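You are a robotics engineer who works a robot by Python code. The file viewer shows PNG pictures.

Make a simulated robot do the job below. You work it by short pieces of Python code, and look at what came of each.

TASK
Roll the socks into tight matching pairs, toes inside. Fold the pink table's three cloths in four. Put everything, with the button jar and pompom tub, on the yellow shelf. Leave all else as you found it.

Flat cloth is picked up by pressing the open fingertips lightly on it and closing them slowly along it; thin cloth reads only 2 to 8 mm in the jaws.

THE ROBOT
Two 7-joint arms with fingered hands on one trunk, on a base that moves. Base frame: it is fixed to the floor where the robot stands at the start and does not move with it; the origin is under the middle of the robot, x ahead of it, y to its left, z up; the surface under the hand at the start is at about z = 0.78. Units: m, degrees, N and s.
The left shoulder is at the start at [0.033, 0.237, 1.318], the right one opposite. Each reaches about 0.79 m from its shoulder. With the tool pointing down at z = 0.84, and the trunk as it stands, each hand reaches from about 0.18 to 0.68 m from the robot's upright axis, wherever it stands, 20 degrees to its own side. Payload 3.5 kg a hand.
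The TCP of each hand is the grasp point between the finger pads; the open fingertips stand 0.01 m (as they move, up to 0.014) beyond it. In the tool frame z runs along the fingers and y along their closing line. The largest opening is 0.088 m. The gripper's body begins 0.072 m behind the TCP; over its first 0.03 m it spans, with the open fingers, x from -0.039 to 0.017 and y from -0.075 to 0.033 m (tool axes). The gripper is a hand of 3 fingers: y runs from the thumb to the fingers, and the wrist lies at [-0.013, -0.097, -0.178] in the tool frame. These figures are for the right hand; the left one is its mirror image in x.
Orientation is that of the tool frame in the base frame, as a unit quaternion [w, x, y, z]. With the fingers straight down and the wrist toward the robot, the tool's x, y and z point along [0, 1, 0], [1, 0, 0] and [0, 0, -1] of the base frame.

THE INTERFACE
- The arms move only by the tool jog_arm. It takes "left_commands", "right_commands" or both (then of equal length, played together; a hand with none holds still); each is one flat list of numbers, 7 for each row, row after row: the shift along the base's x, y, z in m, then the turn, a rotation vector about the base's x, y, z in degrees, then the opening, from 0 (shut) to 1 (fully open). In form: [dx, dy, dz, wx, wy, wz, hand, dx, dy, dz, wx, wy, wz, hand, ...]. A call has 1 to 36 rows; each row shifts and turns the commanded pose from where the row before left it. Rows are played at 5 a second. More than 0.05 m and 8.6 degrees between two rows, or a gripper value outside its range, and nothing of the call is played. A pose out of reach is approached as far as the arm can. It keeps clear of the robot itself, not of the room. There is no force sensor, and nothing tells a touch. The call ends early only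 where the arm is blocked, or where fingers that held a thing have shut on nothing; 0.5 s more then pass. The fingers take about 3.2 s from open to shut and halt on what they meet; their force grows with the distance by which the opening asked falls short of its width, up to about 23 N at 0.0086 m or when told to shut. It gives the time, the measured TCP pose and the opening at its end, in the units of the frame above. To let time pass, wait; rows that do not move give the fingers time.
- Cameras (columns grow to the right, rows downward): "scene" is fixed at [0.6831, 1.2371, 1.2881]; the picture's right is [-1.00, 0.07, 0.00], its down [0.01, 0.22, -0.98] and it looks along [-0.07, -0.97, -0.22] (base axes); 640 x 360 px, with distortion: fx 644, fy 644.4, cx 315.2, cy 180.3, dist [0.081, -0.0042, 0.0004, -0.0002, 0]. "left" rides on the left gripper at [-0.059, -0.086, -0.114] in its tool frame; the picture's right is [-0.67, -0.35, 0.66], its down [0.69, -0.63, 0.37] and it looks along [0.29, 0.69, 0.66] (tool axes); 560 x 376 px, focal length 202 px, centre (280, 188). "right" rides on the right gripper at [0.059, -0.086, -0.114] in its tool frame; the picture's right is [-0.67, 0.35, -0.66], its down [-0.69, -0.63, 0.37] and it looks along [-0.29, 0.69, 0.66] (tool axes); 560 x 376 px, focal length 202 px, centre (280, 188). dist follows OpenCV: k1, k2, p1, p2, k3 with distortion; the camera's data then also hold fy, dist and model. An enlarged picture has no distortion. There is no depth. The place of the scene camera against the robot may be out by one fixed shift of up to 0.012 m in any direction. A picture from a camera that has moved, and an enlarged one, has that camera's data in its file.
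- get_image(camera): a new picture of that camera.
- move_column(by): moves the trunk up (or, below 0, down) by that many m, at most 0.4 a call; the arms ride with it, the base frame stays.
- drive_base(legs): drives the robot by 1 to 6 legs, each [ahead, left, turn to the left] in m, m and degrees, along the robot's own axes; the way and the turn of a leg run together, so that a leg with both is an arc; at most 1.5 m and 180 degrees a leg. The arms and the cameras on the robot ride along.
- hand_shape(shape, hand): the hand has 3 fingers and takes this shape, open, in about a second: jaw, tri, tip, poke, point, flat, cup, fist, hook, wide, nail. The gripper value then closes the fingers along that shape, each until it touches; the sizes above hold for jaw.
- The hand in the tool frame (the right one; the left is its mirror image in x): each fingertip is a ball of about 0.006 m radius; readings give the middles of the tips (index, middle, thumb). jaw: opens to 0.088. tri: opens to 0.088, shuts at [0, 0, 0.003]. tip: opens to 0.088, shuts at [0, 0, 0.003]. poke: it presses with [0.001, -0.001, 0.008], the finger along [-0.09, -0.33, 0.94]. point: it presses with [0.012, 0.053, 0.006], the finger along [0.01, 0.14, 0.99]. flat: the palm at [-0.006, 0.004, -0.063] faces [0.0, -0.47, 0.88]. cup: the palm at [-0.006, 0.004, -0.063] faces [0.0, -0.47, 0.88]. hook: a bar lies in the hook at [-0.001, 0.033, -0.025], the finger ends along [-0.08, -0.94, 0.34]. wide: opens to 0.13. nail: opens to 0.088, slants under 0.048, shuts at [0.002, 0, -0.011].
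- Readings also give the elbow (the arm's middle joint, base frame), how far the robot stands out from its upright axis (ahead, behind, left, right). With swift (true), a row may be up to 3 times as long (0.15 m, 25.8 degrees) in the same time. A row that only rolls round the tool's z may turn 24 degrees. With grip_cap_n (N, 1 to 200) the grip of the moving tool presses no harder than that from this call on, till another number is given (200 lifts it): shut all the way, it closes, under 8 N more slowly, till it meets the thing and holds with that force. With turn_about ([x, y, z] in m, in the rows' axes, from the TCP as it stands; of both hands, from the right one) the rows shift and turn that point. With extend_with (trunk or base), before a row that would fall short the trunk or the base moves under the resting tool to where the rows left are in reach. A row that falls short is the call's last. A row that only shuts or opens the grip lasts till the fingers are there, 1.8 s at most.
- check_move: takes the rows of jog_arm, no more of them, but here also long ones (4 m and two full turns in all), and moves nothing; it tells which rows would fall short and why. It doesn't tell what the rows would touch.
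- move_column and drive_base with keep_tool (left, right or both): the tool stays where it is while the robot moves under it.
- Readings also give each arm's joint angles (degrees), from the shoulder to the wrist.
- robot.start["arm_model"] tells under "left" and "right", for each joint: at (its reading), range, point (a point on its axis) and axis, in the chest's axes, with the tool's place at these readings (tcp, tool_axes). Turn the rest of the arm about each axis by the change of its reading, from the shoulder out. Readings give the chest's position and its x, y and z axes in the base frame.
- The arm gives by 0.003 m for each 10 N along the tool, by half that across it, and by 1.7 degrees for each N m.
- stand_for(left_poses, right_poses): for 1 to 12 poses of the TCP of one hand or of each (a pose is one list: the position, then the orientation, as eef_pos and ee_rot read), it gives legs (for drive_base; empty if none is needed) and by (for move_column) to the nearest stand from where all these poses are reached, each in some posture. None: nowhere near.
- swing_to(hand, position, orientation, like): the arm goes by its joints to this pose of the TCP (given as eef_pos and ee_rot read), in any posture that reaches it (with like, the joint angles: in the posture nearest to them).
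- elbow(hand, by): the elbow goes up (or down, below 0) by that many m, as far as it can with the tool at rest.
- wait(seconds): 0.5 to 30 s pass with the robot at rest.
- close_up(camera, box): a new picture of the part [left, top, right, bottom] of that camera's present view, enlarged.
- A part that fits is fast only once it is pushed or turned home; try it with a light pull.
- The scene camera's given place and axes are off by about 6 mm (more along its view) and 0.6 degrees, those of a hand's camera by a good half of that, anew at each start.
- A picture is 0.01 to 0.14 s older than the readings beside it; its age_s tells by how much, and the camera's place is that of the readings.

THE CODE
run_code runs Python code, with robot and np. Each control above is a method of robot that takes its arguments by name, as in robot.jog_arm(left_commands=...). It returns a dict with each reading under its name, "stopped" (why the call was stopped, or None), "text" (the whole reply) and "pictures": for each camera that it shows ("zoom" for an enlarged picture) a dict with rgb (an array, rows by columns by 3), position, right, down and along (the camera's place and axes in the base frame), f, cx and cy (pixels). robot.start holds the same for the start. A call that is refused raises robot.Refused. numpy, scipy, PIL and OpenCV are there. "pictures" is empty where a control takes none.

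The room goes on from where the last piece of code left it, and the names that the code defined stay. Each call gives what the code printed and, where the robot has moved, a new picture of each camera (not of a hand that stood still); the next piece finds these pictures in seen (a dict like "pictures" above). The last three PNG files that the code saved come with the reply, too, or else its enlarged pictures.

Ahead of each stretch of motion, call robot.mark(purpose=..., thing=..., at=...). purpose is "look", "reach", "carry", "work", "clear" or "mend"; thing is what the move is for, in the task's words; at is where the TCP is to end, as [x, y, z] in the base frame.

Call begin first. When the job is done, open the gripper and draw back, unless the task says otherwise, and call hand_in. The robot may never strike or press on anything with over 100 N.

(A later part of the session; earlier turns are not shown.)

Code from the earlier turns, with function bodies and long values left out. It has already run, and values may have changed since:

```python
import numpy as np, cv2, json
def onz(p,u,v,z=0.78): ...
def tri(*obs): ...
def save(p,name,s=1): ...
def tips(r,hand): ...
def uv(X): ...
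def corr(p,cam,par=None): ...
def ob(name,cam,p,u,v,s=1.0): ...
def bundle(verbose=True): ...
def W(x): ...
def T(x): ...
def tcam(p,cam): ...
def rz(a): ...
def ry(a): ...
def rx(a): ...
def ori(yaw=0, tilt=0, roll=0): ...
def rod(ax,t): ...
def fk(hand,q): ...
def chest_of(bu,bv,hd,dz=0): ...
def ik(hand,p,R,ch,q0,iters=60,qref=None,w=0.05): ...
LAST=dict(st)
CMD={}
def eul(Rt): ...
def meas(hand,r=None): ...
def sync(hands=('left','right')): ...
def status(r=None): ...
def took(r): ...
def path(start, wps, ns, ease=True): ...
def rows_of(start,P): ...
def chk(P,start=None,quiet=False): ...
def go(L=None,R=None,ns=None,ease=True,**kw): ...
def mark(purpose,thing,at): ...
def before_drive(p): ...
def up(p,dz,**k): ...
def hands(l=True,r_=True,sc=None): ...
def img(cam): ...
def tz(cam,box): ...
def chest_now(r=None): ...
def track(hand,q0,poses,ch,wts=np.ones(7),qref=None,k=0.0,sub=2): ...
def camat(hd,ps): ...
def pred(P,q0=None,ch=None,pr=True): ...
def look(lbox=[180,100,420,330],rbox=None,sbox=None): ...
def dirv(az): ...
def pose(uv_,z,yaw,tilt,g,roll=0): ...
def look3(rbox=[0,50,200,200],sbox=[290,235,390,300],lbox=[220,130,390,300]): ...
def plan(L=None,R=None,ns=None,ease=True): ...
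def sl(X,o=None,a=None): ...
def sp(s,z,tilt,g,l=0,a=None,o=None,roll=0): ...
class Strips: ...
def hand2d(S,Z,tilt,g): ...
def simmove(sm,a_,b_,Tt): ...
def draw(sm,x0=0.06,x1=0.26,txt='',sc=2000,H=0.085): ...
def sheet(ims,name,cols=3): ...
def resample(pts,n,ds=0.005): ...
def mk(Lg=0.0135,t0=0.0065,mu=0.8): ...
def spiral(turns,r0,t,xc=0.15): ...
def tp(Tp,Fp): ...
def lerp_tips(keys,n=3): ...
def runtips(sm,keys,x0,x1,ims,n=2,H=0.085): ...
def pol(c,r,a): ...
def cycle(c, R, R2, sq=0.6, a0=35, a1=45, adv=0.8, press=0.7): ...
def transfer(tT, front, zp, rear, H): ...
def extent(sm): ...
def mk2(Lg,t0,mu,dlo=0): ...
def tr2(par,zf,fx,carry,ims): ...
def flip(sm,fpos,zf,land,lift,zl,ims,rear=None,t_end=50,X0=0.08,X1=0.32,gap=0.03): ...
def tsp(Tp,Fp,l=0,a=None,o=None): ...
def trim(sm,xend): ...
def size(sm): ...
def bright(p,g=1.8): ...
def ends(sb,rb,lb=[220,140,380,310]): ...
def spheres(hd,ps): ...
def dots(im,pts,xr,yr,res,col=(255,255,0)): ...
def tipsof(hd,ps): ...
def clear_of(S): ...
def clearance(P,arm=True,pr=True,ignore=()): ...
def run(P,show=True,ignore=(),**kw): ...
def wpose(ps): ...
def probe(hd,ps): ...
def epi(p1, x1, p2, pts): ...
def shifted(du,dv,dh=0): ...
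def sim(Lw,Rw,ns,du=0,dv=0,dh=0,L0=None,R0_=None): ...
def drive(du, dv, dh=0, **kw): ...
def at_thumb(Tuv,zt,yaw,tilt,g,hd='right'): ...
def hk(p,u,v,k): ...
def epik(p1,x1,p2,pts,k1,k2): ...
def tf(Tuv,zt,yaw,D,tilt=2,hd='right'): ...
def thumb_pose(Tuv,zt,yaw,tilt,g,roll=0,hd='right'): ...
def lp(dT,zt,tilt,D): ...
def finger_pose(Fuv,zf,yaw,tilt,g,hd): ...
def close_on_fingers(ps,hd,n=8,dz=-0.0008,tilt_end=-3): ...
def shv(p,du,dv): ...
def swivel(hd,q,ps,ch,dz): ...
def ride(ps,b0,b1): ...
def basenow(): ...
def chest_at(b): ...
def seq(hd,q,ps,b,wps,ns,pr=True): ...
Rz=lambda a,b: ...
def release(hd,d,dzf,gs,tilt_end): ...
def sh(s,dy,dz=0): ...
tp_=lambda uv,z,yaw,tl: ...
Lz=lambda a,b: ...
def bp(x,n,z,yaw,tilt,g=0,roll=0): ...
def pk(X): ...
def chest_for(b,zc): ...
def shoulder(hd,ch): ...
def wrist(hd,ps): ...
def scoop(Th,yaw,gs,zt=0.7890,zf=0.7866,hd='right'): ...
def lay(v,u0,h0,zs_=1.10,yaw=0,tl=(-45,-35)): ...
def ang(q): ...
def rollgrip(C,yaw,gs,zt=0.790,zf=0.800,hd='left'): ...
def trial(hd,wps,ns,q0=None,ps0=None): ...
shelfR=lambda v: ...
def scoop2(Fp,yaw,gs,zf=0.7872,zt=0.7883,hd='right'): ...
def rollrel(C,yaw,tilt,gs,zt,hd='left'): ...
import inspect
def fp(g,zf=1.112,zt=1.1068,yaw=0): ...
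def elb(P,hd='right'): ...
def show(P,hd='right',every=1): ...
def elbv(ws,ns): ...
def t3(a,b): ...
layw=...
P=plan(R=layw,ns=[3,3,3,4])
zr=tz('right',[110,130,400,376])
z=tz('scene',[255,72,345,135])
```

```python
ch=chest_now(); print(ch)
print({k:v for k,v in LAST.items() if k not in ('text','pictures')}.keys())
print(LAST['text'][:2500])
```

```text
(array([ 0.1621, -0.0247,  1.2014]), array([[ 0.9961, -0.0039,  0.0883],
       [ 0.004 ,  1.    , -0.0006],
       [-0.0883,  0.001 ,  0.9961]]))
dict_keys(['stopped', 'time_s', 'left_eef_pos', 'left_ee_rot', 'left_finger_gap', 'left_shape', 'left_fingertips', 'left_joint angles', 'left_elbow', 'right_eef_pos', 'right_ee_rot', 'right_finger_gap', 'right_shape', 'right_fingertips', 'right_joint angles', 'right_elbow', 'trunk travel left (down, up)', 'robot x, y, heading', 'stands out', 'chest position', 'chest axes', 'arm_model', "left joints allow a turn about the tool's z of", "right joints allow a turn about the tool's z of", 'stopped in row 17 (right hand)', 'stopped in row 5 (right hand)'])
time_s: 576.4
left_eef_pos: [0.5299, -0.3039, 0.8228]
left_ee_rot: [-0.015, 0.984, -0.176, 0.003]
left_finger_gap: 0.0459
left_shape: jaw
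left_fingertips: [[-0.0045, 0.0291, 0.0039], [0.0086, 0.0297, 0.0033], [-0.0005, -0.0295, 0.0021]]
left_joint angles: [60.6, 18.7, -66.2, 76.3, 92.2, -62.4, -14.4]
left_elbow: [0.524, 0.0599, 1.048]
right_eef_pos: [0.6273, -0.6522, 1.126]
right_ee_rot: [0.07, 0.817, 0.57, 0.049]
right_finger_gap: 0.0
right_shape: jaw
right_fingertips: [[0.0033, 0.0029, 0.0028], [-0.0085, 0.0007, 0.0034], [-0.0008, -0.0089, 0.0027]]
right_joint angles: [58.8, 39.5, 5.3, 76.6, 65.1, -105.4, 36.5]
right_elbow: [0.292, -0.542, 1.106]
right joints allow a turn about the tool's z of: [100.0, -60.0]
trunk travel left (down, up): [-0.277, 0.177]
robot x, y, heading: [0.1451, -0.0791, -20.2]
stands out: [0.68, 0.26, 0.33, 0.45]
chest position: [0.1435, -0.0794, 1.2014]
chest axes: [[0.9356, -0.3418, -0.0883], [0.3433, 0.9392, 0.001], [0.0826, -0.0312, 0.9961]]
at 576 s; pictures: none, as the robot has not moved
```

```python
def sim(ws,ns,dz,hd='right',start=None):
    c0=dict(CMD); 
    st=CMD[hd].copy(); st[2]+=dz
    CMD[hd]=st
    try:
        P=plan(**{('R' if hd=='right' else 'L'):ws},ns=ns)
        r=pred(P,ch=(ch[0]+[0,0,dz],ch[1]),pr=False)[hd]
    finally:
        CMD.update(c0)
    idx=np.cumsum(ns)-1
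    for i,w in zip(idx,ws):
        x=r[i]; print('  ',np.round(w,3).tolist(),'err %.4f'%x[1],'elb v %.3f z %.3f'%(x[2][3:5,1].min(),x[2][3,2]),np.round(x[0]).tolist(), 'sw %.3f'%np.linalg.norm(x[2][5]-x[2][1]))
print(robot.start['arm_model']['right'].keys() if hasattr(robot.start['arm_model']['right'],'keys') else '')
am=robot.start['arm_model']['right']
try: print([j['range'] for j in am['joints']])
except Exception as e: print(am)
for dz in [0.12,0.17]:
    print(dz)
    ws=[pose((0.80,-0.39),1.24,0,15,0),pose((0.84,-0.39),1.235,-5,3,0),pose((0.87,-0.39),1.225,-5,-3,0),pose((0.86,-0.39),1.20,-3,-8,0),pose((0.82,-0.39),1.16,0,-20,0),pose((0.775,-0.39),1.13,0,-35,0),pose((0.765,-0.39),1.118,0,-40,0)]
    sim(ws,[4,3,3,3,3,3,3],dz)
```

```text
dict_keys(['at', 'range', 'point', 'axis', 'slides', 'tcp', 'tool_axes'])
{'at': [-3.6, 53.68, 6.15, 125.17, 71.41, -91.33, 51.18], 'range': [[-66.0, 170.0], [-23.0, 147.0], [-147.0, 147.0], [2.0, 144.0], [-164.0, 164.0], [-164.0, 164.0], [-172.0, 172.0]], 'point': [[0.0376, -0.1714, 0.0014], [0.0363, -0.2388, 0.0015], [0.0319, -0.3116, -0.0518], [0.0502, -0.4839, -0.1753], [0.1427, -0.4679, -0.1555], [0.3066, -0.3907, -0.085], [0.3404, -0.3907, -0.1283]], 'axis': [[-0.0006, -0.955, 0.2967], [-0.9981, 0.0187, 0.0582], [-0.0495, -0.806, -0.5898], [-0.0713, -0.5862, 0.807], [0.8429, 0.3972, 0.363], [0.8397, -0.5426, 0.022], [0.6158, -0.0008, -0.7879]], 'slides': [False, False, False, False, False, False, False], 'tcp': [0.4066, -0.3782, -0.2611], 'tool_axes': [[-0.0002, 1.0, -0.0011], [0.9998, 0.0002, 0.0177], [0.0177, -0.0011, -0.9998]]}
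0.12
   [0.8, -0.39, 1.24, 0.0, 15.0, 0.0, 0.0] err 0.0000 elb v -0.394 z 1.294 [74.0, 38.0, 1.0, 51.0, 73.0, -125.0, 41.0] sw 0.554
   [0.84, -0.39, 1.235, -5.0, 3.0, 0.0, 0.0] err 0.0000 elb v -0.393 z 1.291 [74.0, 38.0, -1.0, 51.0, 67.0, -114.0, 39.0] sw 0.555
   [0.87, -0.39, 1.225, -5.0, -3.0, 0.0, 0.0] err 0.0000 elb v -0.388 z 1.293 [75.0, 38.0, -4.0, 46.0, 58.0, -95.0, 32.0] sw 0.564
   [0.86, -0.39, 1.2, -3.0, -8.0, 0.0, 0.0] err 0.0000 elb v -0.398 z 1.259 [67.0, 38.0, -4.0, 55.0, 57.0, -91.0, 31.0] sw 0.548
   [0.82, -0.39, 1.16, 0.0, -20.0, 0.0, 0.0] err 0.0000 elb v -0.422 z 1.189 [50.0, 39.0, -1.0, 76.0, 56.0, -82.0, 31.0] sw 0.498
   [0.775, -0.39, 1.13, 0.0, -35.0, 0.0, 0.0] err 0.0000 elb v -0.434 z 1.116 [29.0, 38.0, 4.0, 97.0, 44.0, -62.0, 28.0] sw 0.432
   [0.765, -0.39, 1.118, 0.0, -40.0, 0.0, 0.0] err 0.0000 elb v -0.429 z 1.089 [20.0, 34.0, 5.0, 102.0, 36.0, -49.0, 25.0] sw 0.416
0.17
   [0.8, -0.39, 1.24, 0.0, 15.0, 0.0, 0.0] err 0.0000 elb v -0.397 z 1.314 [69.0, 37.0, 1.0, 54.0, 71.0, -120.0, 39.0] sw 0.549
   [0.84, -0.39, 1.235, -5.0, 3.0, 0.0, 0.0] err 0.0000 elb v -0.395 z 1.308 [68.0, 37.0, -1.0, 54.0, 64.0, -109.0, 37.0] sw 0.550
   [0.87, -0.39, 1.225, -5.0, -3.0, 0.0, 0.0] err 0.0000 elb v -0.390 z 1.312 [69.0, 36.0, -4.0, 48.0, 56.0, -90.0, 30.0] sw 0.560
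   [0.86, -0.39, 1.2, -3.0, -8.0, 0.0, 0.0] err 0.0000 elb v -0.398 z 1.282 [62.0, 36.0, -4.0, 55.0, 54.0, -84.0, 29.0] sw 0.547
   [0.82, -0.39, 1.16, 0.0, -20.0, 0.0, 0.0] err 0.0000 elb v -0.419 z 1.217 [46.0, 37.0, -2.0, 75.0, 52.0, -75.0, 27.0] sw 0.502
   [0.775, -0.39, 1.13, 0.0, -35.0, 0.0, 0.0] err 0.0000 elb v -0.429 z 1.151 [25.0, 35.0, 2.0, 93.0, 40.0, -53.0, 25.0] sw 0.445
   [0.765, -0.39, 1.118, 0.0, -40.0, 0.0, 0.0] err 0.0000 elb v -0.423 z 1.127 [17.0, 32.0, 3.0, 97.0, 32.0, -39.0, 21.0] sw 0.434
at 576 s; pictures: none, as the robot has not moved
```

```python
mark('mend','red cloth',up(CMD['right'],0.12))
c0={k:v.copy() for k,v in CMD.items()}
r=robot.move_column(by=0.12); LAST.update(r); print(r['stopped'])
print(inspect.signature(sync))
sync(); status(); print(CMD, c0)
zr=tz('right',[110,130,400,376]); save(bright(zr,0.8),'zr.png',1.6)
z=tz('scene',[255,45,345,120]); save(z,'z.png',1.4)
```

```text
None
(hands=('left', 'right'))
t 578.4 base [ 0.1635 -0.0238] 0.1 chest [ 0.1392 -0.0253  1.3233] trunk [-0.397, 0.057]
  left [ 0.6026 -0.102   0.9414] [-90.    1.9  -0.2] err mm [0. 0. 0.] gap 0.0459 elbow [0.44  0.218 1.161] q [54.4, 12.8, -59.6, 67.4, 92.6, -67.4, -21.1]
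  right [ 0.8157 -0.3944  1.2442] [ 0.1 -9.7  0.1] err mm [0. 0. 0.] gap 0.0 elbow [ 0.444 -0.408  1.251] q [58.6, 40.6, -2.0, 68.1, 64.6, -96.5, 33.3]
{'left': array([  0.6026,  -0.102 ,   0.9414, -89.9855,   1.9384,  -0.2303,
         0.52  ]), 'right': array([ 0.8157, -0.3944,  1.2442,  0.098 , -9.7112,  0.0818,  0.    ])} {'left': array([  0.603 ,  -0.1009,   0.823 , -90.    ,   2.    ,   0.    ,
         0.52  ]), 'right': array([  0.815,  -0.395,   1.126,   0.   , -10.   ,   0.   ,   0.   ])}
at 579 s; pictures: scene, right, left, zr.png, z.png
```

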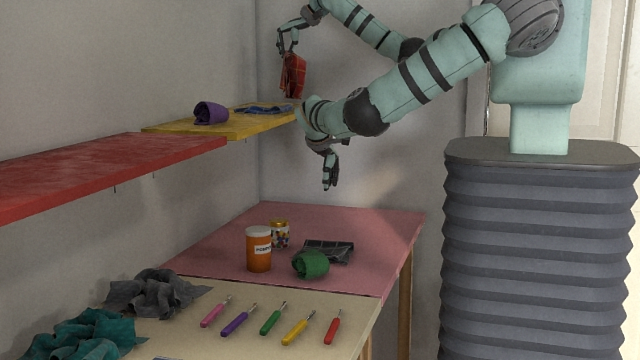

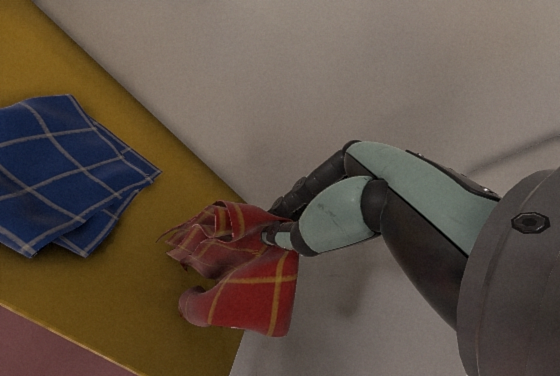

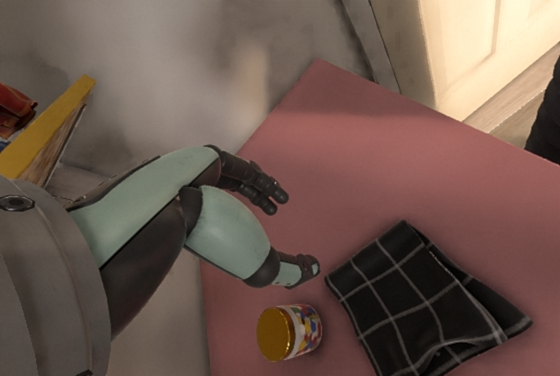

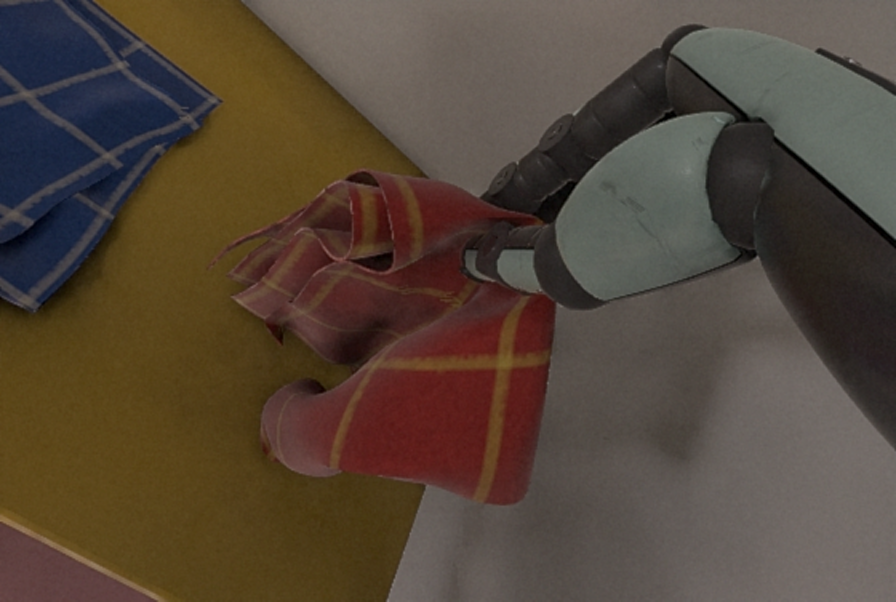

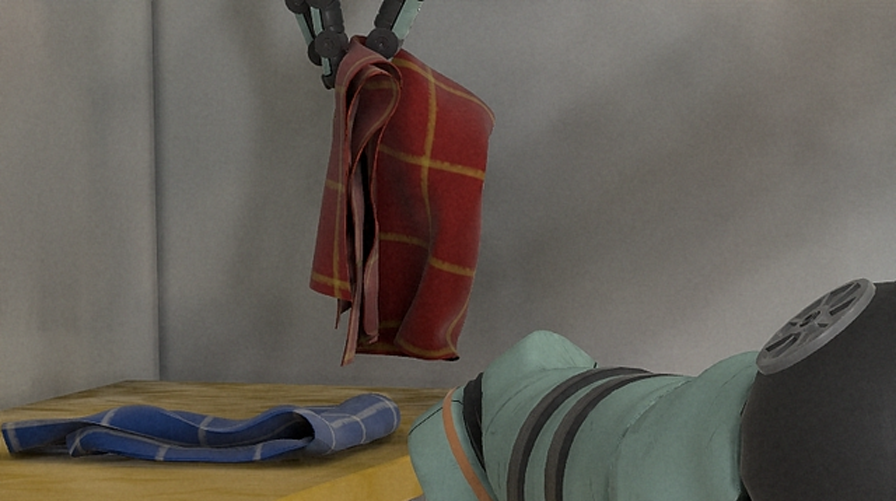

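```python
ch=chest_now()
ws=[pose((0.742,-0.385),1.252,0,24,0)]
sim(ws,[6],0.0)
mark('mend','red cloth',ws[-1])
P=plan(R=ws,ns=[6]); run(P)
zr=tz('right',[110,100,400,376]); save(bright(zr,0.8),'zr.png',1.6)
z=tz('scene',[275,40,365,115]); save(z,'z.png',1.4)
```

```text
[0.742, -0.385, 1.252, 0.0, 24.0, 0.0, 0.0] err 0.0000 elb v -0.394 z 1.315 [73.0, 39.0, -5.0, 49.0, 90.0, -144.0, 56.0] sw 0.559
t 581.3 base [ 0.1635 -0.0238] 0.1 chest [ 0.1393 -0.0249  1.3232] trunk [-0.397, 0.057]
  left [ 0.6025 -0.1013  0.9426] [-90.    1.8  -0.1] err mm [-0.1  0.7  1.2] gap 0.0459 elbow [0.441 0.218 1.161] q [54.5, 13.0, -59.6, 67.8, 92.6, -67.6, -20.8]
  right [ 0.741  -0.3851  1.2547] [ 0.1 23.5 -0.1] err mm [-1.  -0.1  2.7] gap 0.0 elbow [ 0.471 -0.38   1.314] q [72.7, 39.1, -4.7, 51.0, 92.3, -145.8, 58.3]
at 582 s; pictures: scene, right, zr.png, z.png
```

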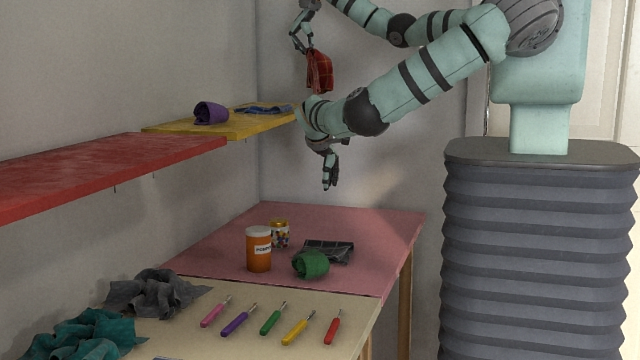

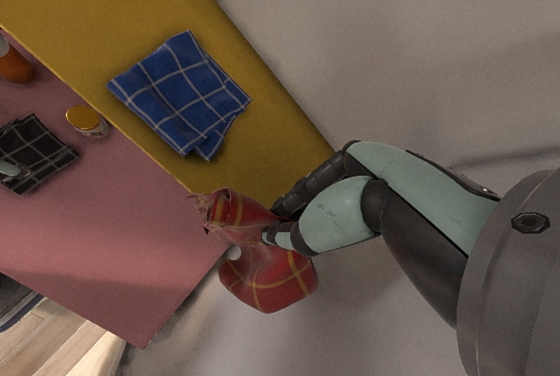

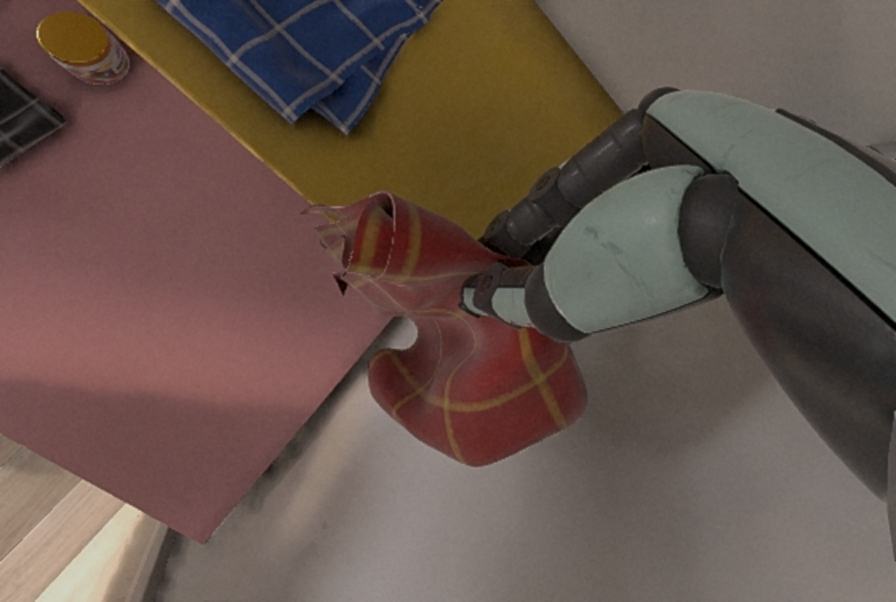

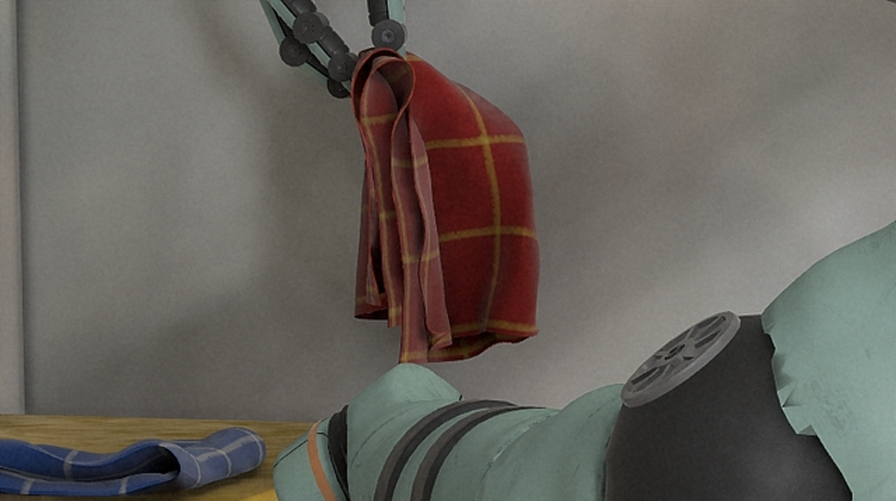

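```python
for ws in [[pose((0.865,-0.44),1.235,0,-14,0)],[pose((0.875,-0.44),1.235,0,-18,0)],[pose((0.875,-0.445),1.235,-5,-18,0,-5)],[pose((0.87,-0.43),1.235,8,-18,0,0)]]:
    sim(ws,[7],0.0); clearance(plan(R=ws,ns=[7]))
```

```text
[0.865, -0.44, 1.235, 0.0, -14.0, 0.0, 0.0] err 0.0000 elb v -0.427 z 1.291 [67.0, 41.0, -4.0, 43.0, 60.0, -75.0, 12.0] sw 0.568
right clear {'wallR': (0.008, 6)} elbow end [ 0.46 -0.4   1.29] q [ 67.  41.  -4.  43.  60. -75.  12.] ikerr 0.0
   [0.875, -0.44, 1.235, 0.0, -18.0, 0.0, 0.0] err 0.0000 elb v -0.427 z 1.284 [66.0, 41.0, -4.0, 43.0, 59.0, -69.0, 10.0] sw 0.567
right clear {'wallR': (0.008, 6)} elbow end [ 0.46 -0.4   1.28] q [ 66.  41.  -4.  43.  59. -69.  10.] ikerr 0.0
   [0.875, -0.445, 1.235, -5.0, -18.0, -5.0, 0.0] err 0.0000 elb v -0.421 z 1.279 [65.0, 41.0, -9.0, 48.0, 51.0, -69.0, 21.0] sw 0.560
right clear {'wallR': (0.031, 6)} elbow end [ 0.46 -0.4   1.28] q [ 65.  41.  -9.  48.  51. -69.  21.] ikerr 0.0
   [0.87, -0.43, 1.235, 8.0, -18.0, 0.0, 0.0] err 0.0000 elb v -0.429 z 1.285 [66.0, 40.0, 0.0, 42.0, 65.0, -72.0, -0.0] sw 0.569
right clear {'wallR': (-0.002, 6)} elbow end [ 0.46 -0.4   1.28] q [ 66.  40.   0.  42.  65. -72.  -0.] ikerr 0.0
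at 582 s; pictures: none, as the robot has not moved
```

```python
ws=[pose((0.885,-0.445),1.234,-1,-20,0,-5)]
sim(ws,[7],0.0)
mark('mend','red cloth',pose((0.765,-0.39),1.118,0,-40,0))
P=plan(R=ws,ns=[7]); clearance(P); run(P)
zr=tz('right',[150,170,340,360]); save(bright(zr,0.7),'zr.png',2)
z=tz('scene',[232,45,312,115]); save(bright(z,0.8),'z.png',2)
```

```text
[0.885, -0.445, 1.234, -1.0, -20.0, -5.0, 0.0] err 0.0000 elb v -0.421 z 1.284 [66.0, 41.0, -8.0, 43.0, 53.0, -64.0, 12.0] sw 0.567
right clear {'wallR': (0.021, 6)} elbow end [ 0.46 -0.4   1.28] q [ 66.  41.  -8.  43.  53. -64.  12.] ikerr 0.0
t 584.0 base [ 0.1635 -0.0238] 0.1 chest [ 0.1394 -0.0252  1.3232] trunk [-0.397, 0.057]
  left [ 0.6025 -0.1013  0.9427] [-90.    1.8  -0.1] err mm [-0.1  0.7  1.3] gap 0.0459 elbow [0.441 0.218 1.161] q [54.5, 13.1, -59.6, 67.8, 92.6, -67.6, -20.8]
  right [ 0.8836 -0.4446  1.237 ] [ -0.8 -20.2  -5.2] err mm [-1.4  0.4  3. ] gap 0.0 elbow [ 0.458 -0.399  1.282] q [65.3, 41.1, -7.9, 46.2, 53.2, -65.6, 13.6]
at 585 s; pictures: scene, right, zr.png, z.png
```

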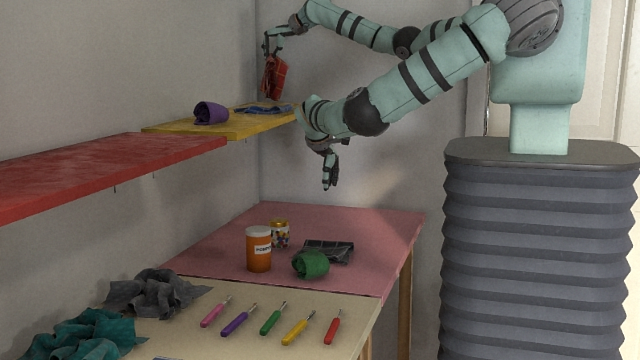

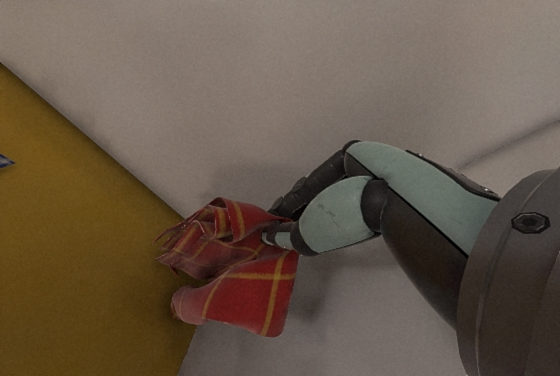

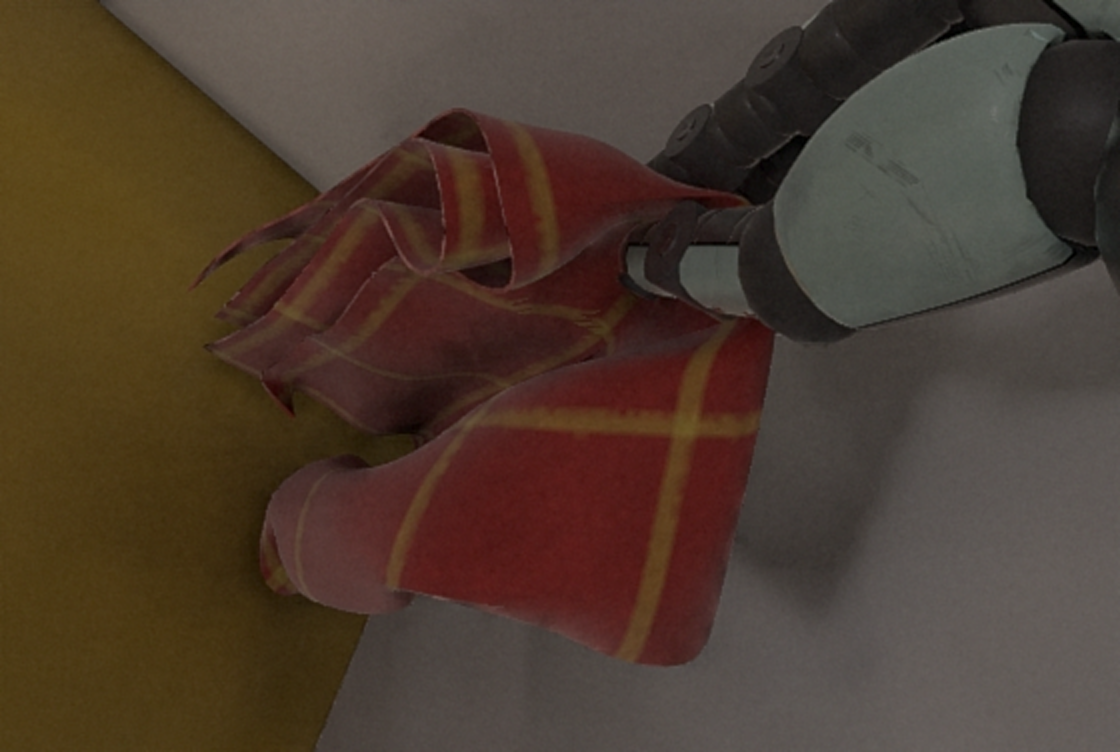

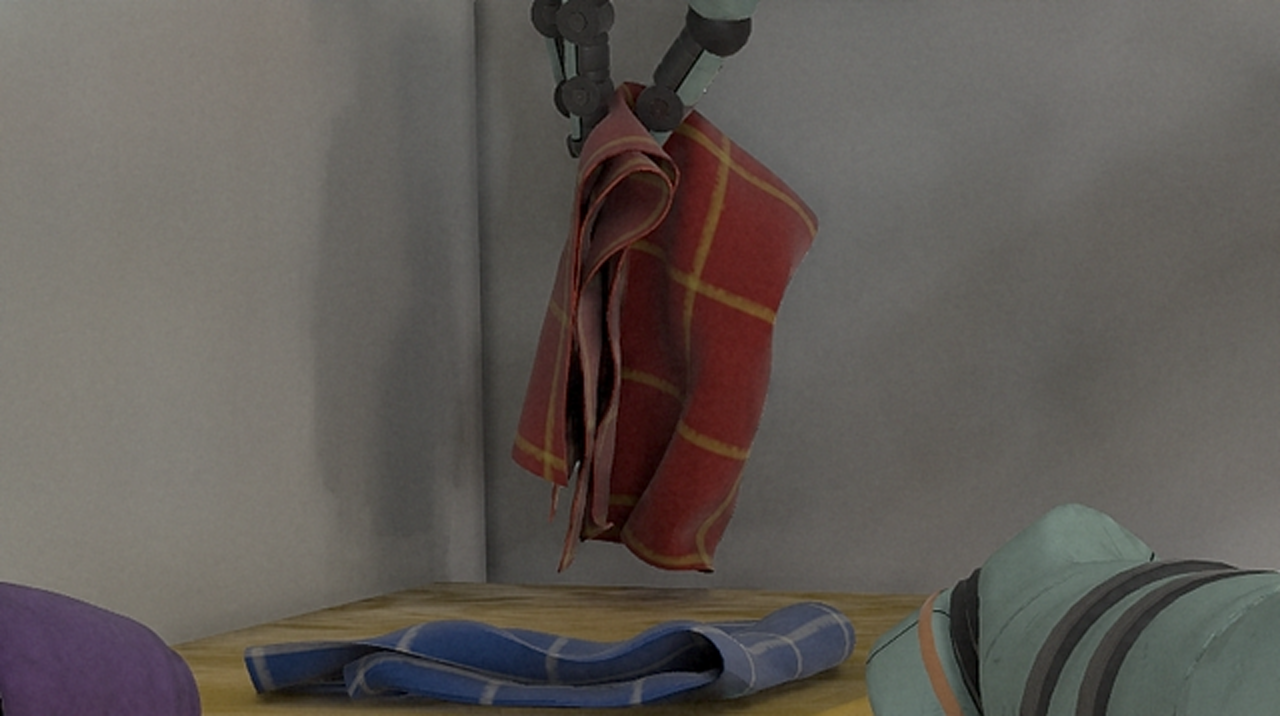

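```python
ws=[pose((0.88,-0.437),1.217,0,-20,0,-4),pose((0.866,-0.412),1.204,2,-20,0,-1),pose((0.848,-0.388),1.192,3,-21,0,2)]
P=plan(R=ws,ns=[2,2,3]); clearance(P); run(P)
zr=tz('right',[130,150,370,370]); save(bright(zr,0.7),'zr.png',2)
z=tz('scene',[238,55,318,120]); save(bright(z,0.8),'z.png',2)
```

```text
right clear {'wallR': (0.022, 0)} elbow end [ 0.43 -0.41  1.22] q [ 51.  39.  -5.  66.  59. -69.  20.] ikerr 0.0
t 586.4 base [ 0.1635 -0.0238] 0.1 chest [ 0.139  -0.0252  1.3232] trunk [-0.397, 0.057]
  left [ 0.6024 -0.1013  0.9428] [-90.    1.8  -0.1] err mm [-0.2  0.7  1.4] gap 0.0459 elbow [0.441 0.218 1.161] q [54.5, 13.0, -59.6, 67.7, 92.7, -67.6, -20.8]
  right [ 0.8451 -0.3872  1.1945] [  3.  -21.3   2.1] err mm [-2.9  0.8  2.5] gap 0.0 elbow [ 0.425 -0.416  1.213] q [50.4, 39.8, -4.5, 68.0, 59.3, -69.8, 21.1]
at 586 s; pictures: scene, right, zr.png, z.png
```

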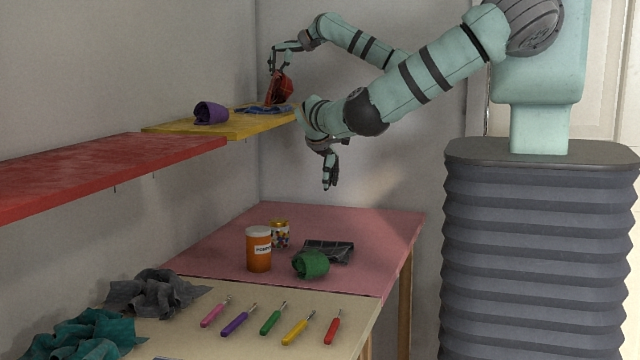

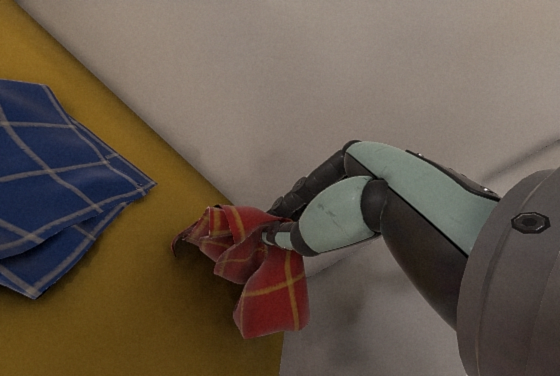

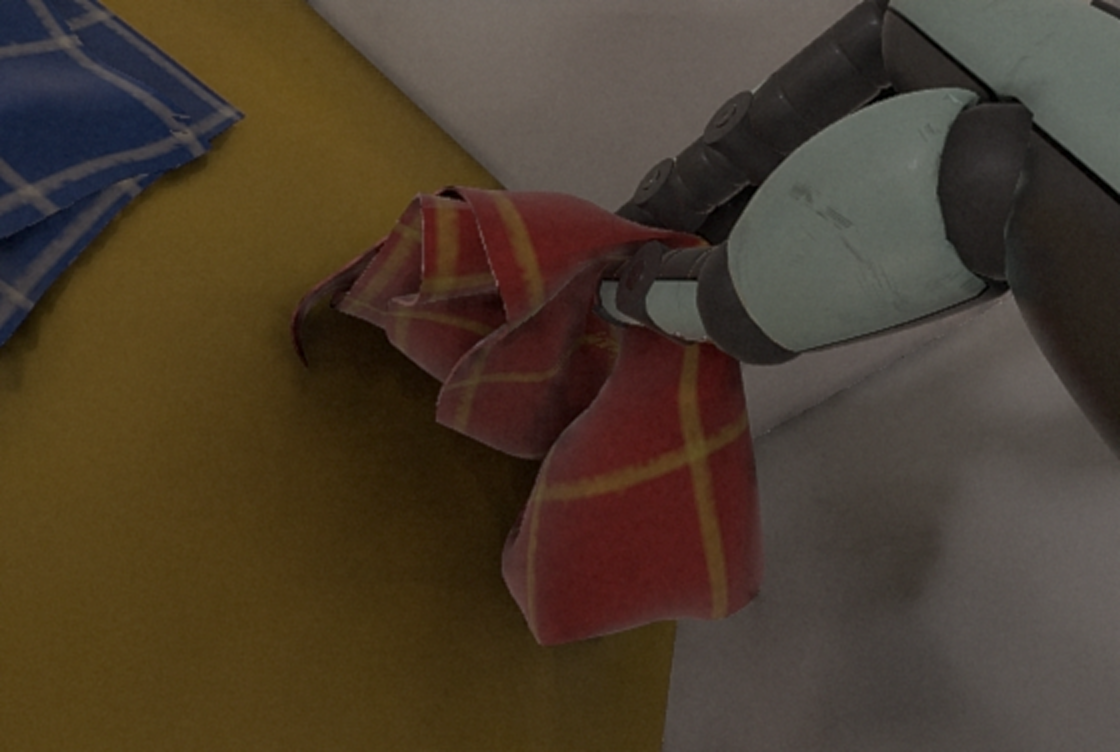

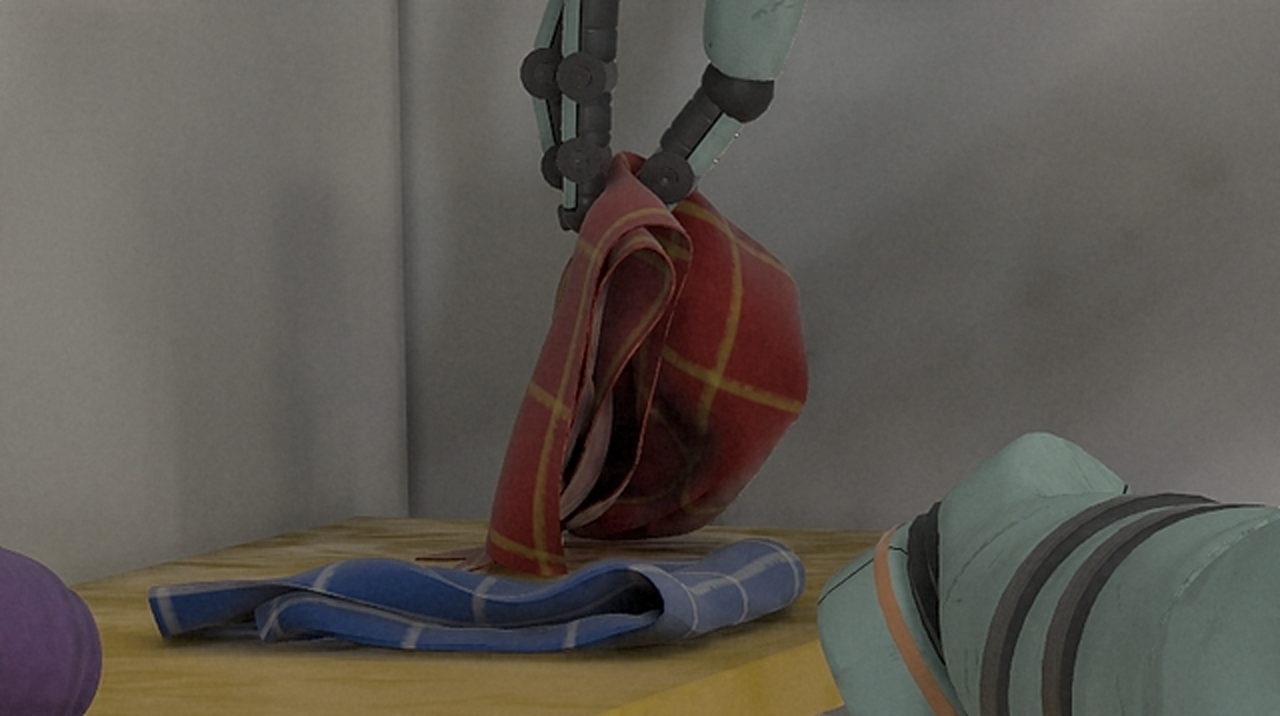

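```python
ws=[pose((0.822,-0.388),1.18,2,-26,0,1),pose((0.792,-0.392),1.16,0,-33,0,0)]
P=plan(R=ws,ns=[3,3]); clearance(P); run(P)
zr=tz('right',[130,130,370,370]); save(bright(zr,0.7),'zr.png',2)
z=tz('scene',[245,62,325,122]); save(bright(z,0.8),'z.png',2)
```

```text
right clear {'wallR': (0.028, 5)} elbow end [ 0.35 -0.43  1.14] q [ 30.  38.  -0.  90.  44. -58.  28.] ikerr 0.0
t 588.7 base [ 0.1635 -0.0238] 0.1 chest [ 0.1384 -0.0253  1.3233] trunk [-0.397, 0.057]
  left [ 0.6022 -0.1014  0.9429] [-90.    1.8  -0.1] err mm [-0.4  0.6  1.5] gap 0.0459 elbow [0.441 0.218 1.161] q [54.5, 13.0, -59.5, 67.6, 92.7, -67.6, -20.9]
  right [ 0.7899 -0.3919  1.1629] [  0.2 -33.2  -0.1] err mm [-2.1  0.1  2.9] gap 0.0 elbow [ 0.35  -0.436  1.14 ] q [30.0, 38.8, -0.1, 91.9, 43.7, -58.7, 28.4]
at 589 s; pictures: scene, right, zr.png, z.png
```

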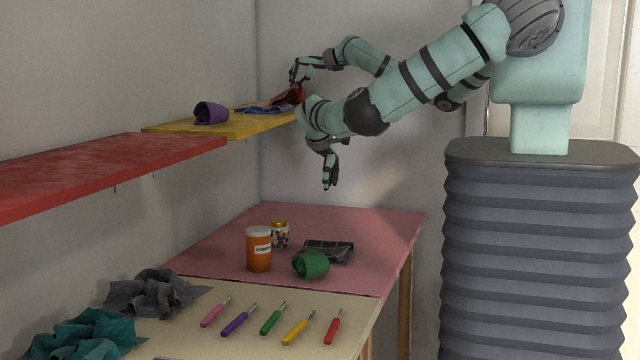

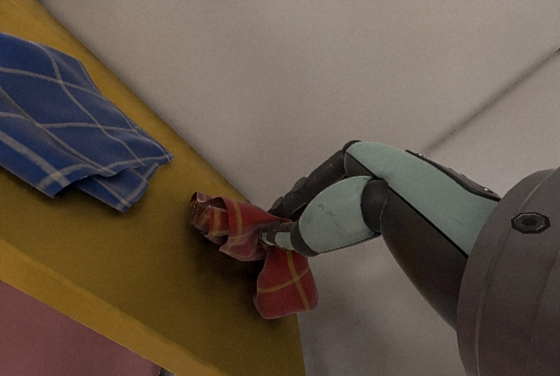

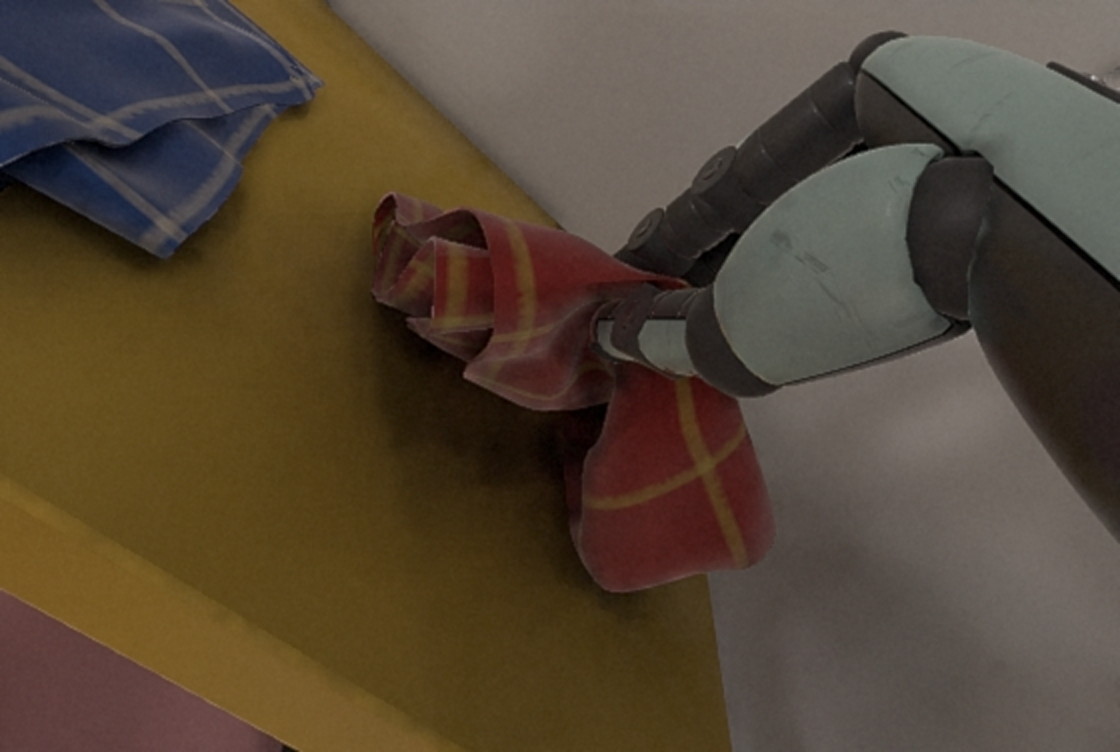

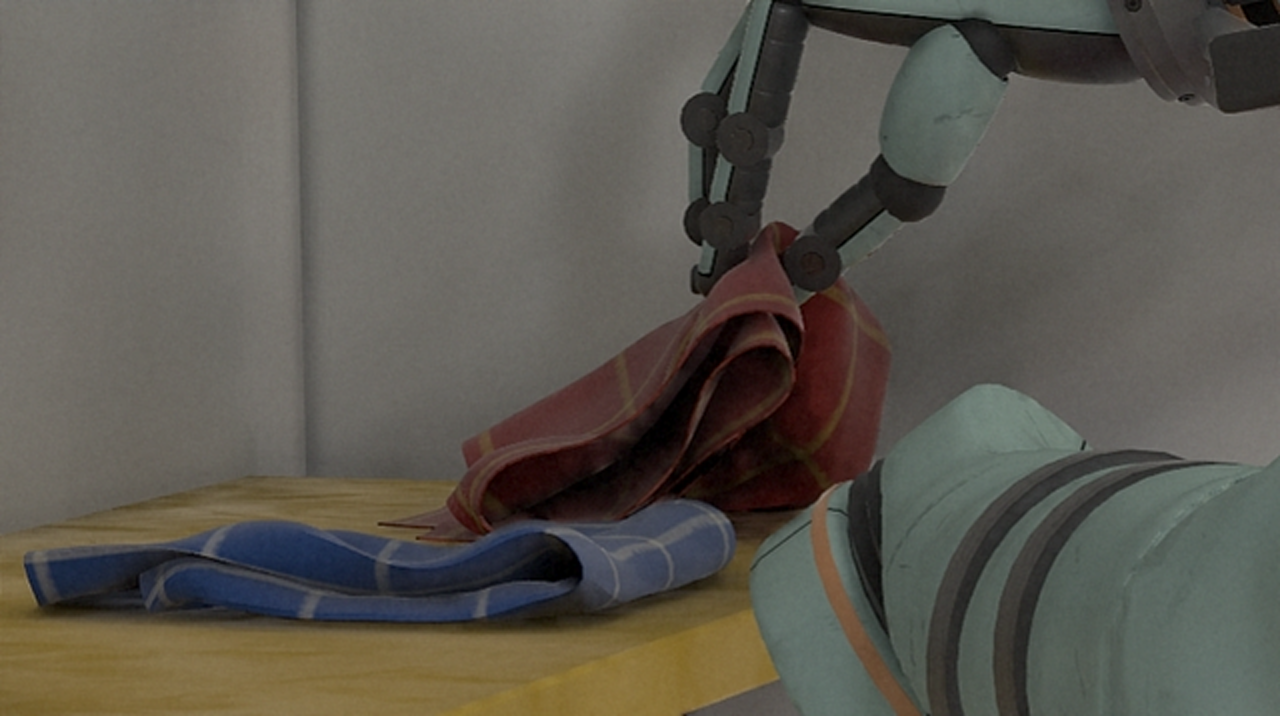

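```python
ws=[pose((0.768,-0.409),1.165,-4,-36,0,-4)]
sim(ws,[4],0.0)
P=plan(R=ws,ns=[4]); clearance(P); run(P)
zr=tz('right',[130,130,370,370]); save(bright(zr,0.7),'zr.png',2)
z=tz('scene',[250,66,330,122]); save(bright(z,0.8),'z.png',2)
```

```text
[0.768, -0.409, 1.165, -4.0, -36.0, -4.0, 0.0] err 0.0000 elb v -0.431 z 1.120 [25.0, 36.0, 3.0, 99.0, 33.0, -61.0, 34.0] sw 0.427
right clear {'wallR': (0.024, 2)} elbow end [ 0.33 -0.43  1.12] q [ 25.  36.   3.  98.  33. -61.  34.] ikerr 0.0
t 589.9 base [ 0.1635 -0.0238] 0.1 chest [ 0.1384 -0.0251  1.3233] trunk [-0.397, 0.057]
  left [ 0.6023 -0.1012  0.9428] [-90.    1.8  -0.1] err mm [-0.3  0.8  1.4] gap 0.0459 elbow [0.441 0.218 1.161] q [54.5, 13.0, -59.5, 67.5, 92.7, -67.6, -21.0]
  right [ 0.7661 -0.4089  1.1681] [ -3.8 -36.2  -4.1] err mm [-1.9  0.1  3.1] gap 0.0 elbow [ 0.33  -0.433  1.121] q [25.2, 36.7, 2.9, 99.8, 33.4, -61.9, 34.1]
at 590 s; pictures: scene, right, zr.png, z.png
```

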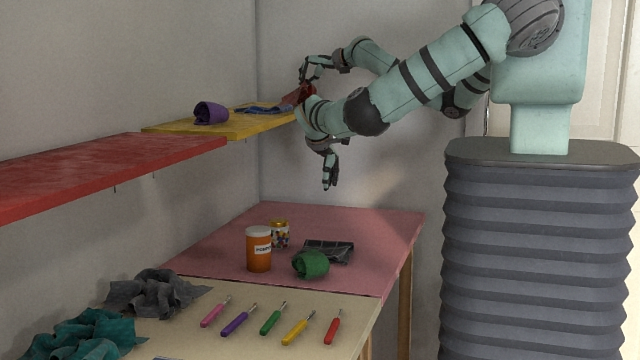

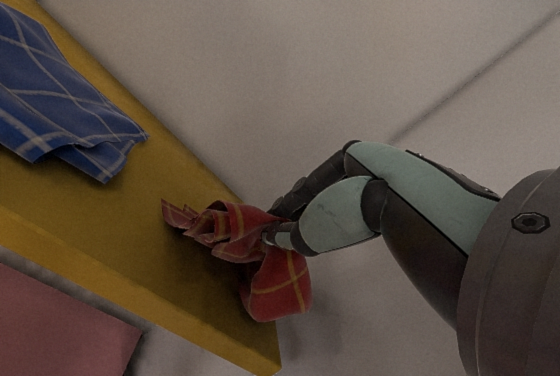

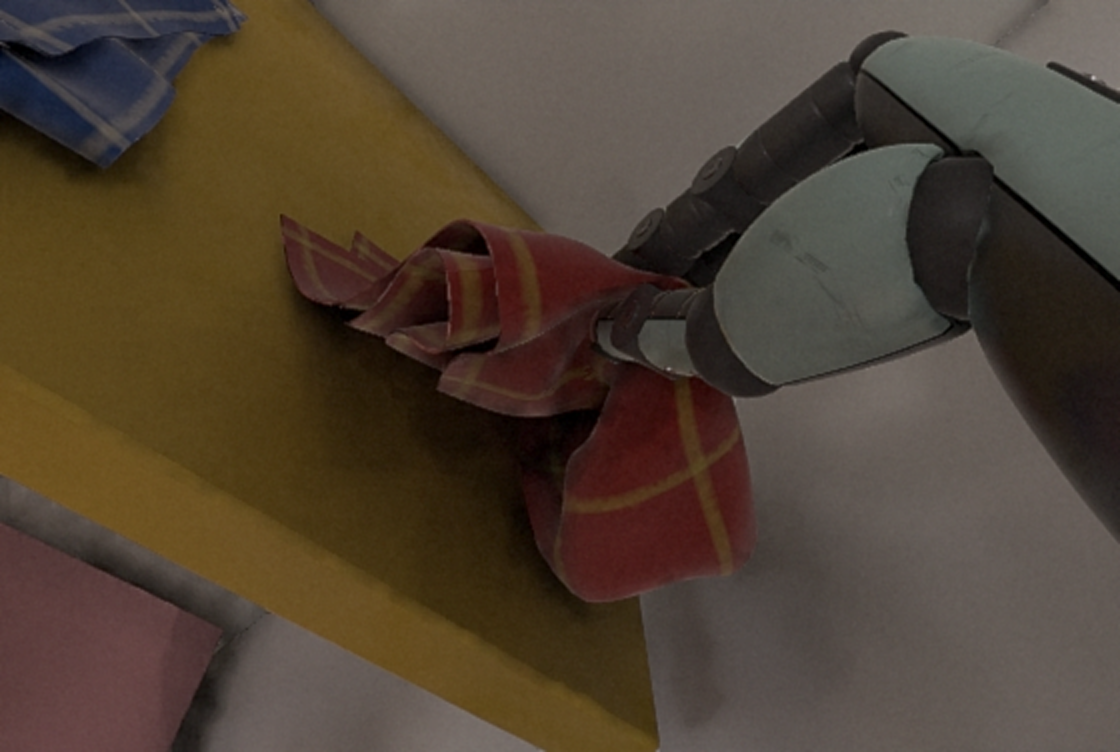

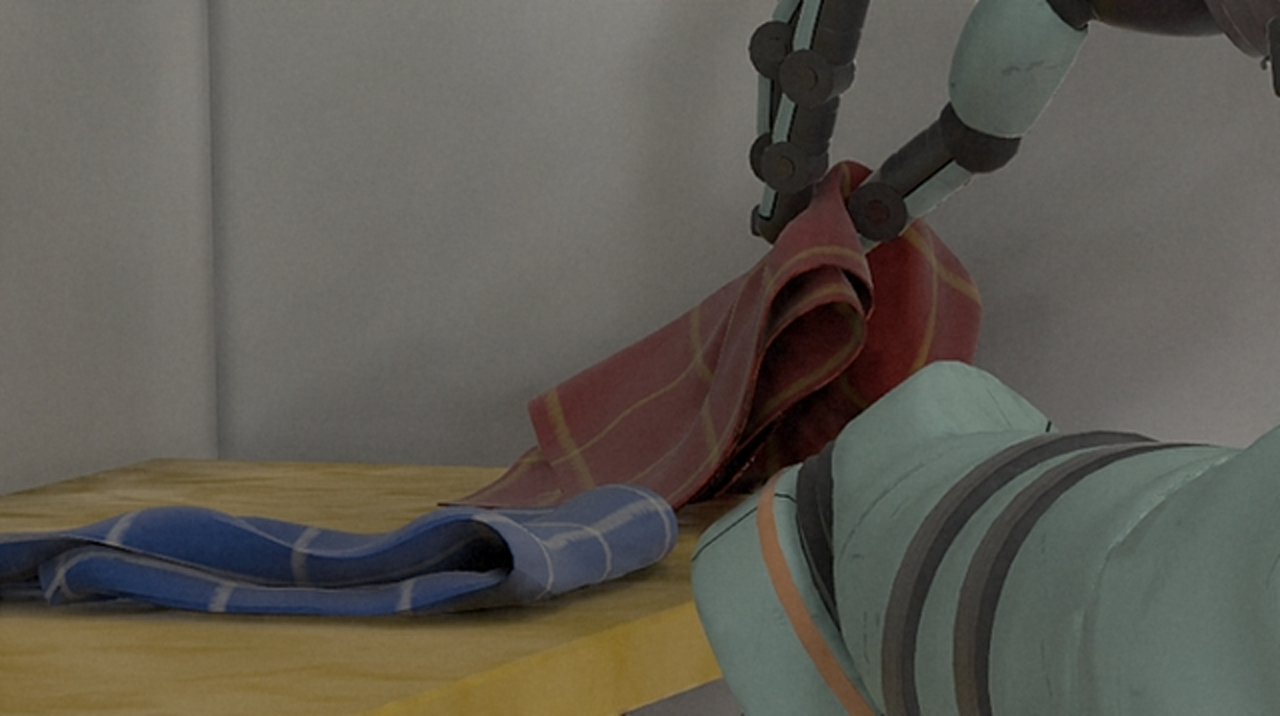

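```python
for n,(x,y),zz in [('c4',(281,215),1.103),('c3?',(357,233),1.105),('edge a',(590,600),1.115),('edge b',(540,545),1.105),('edge c',(520,460),1.103),('top right',(748,560),1.15)]:
    print(n,np.round(onz(zr,x/2,y/2,zz),3))
zr2=tz('right',[200,220,330,340]); save(bright(zr2,0.45),'zr.png',2)
zl=tz('left',[0,50,110,190]); save(bright(zl,0.6),'zl.png',2)
```

```text
c4 [ 0.808 -0.346  1.103]
c3? [ 0.822 -0.365  1.105]
edge a [ 0.742 -0.45   1.115]
edge b [ 0.759 -0.444  1.105]
edge c [ 0.785 -0.438  1.103]
top right [ 0.738 -0.464  1.15 ]
at 590 s; pictures: zr.png, zl.png
```

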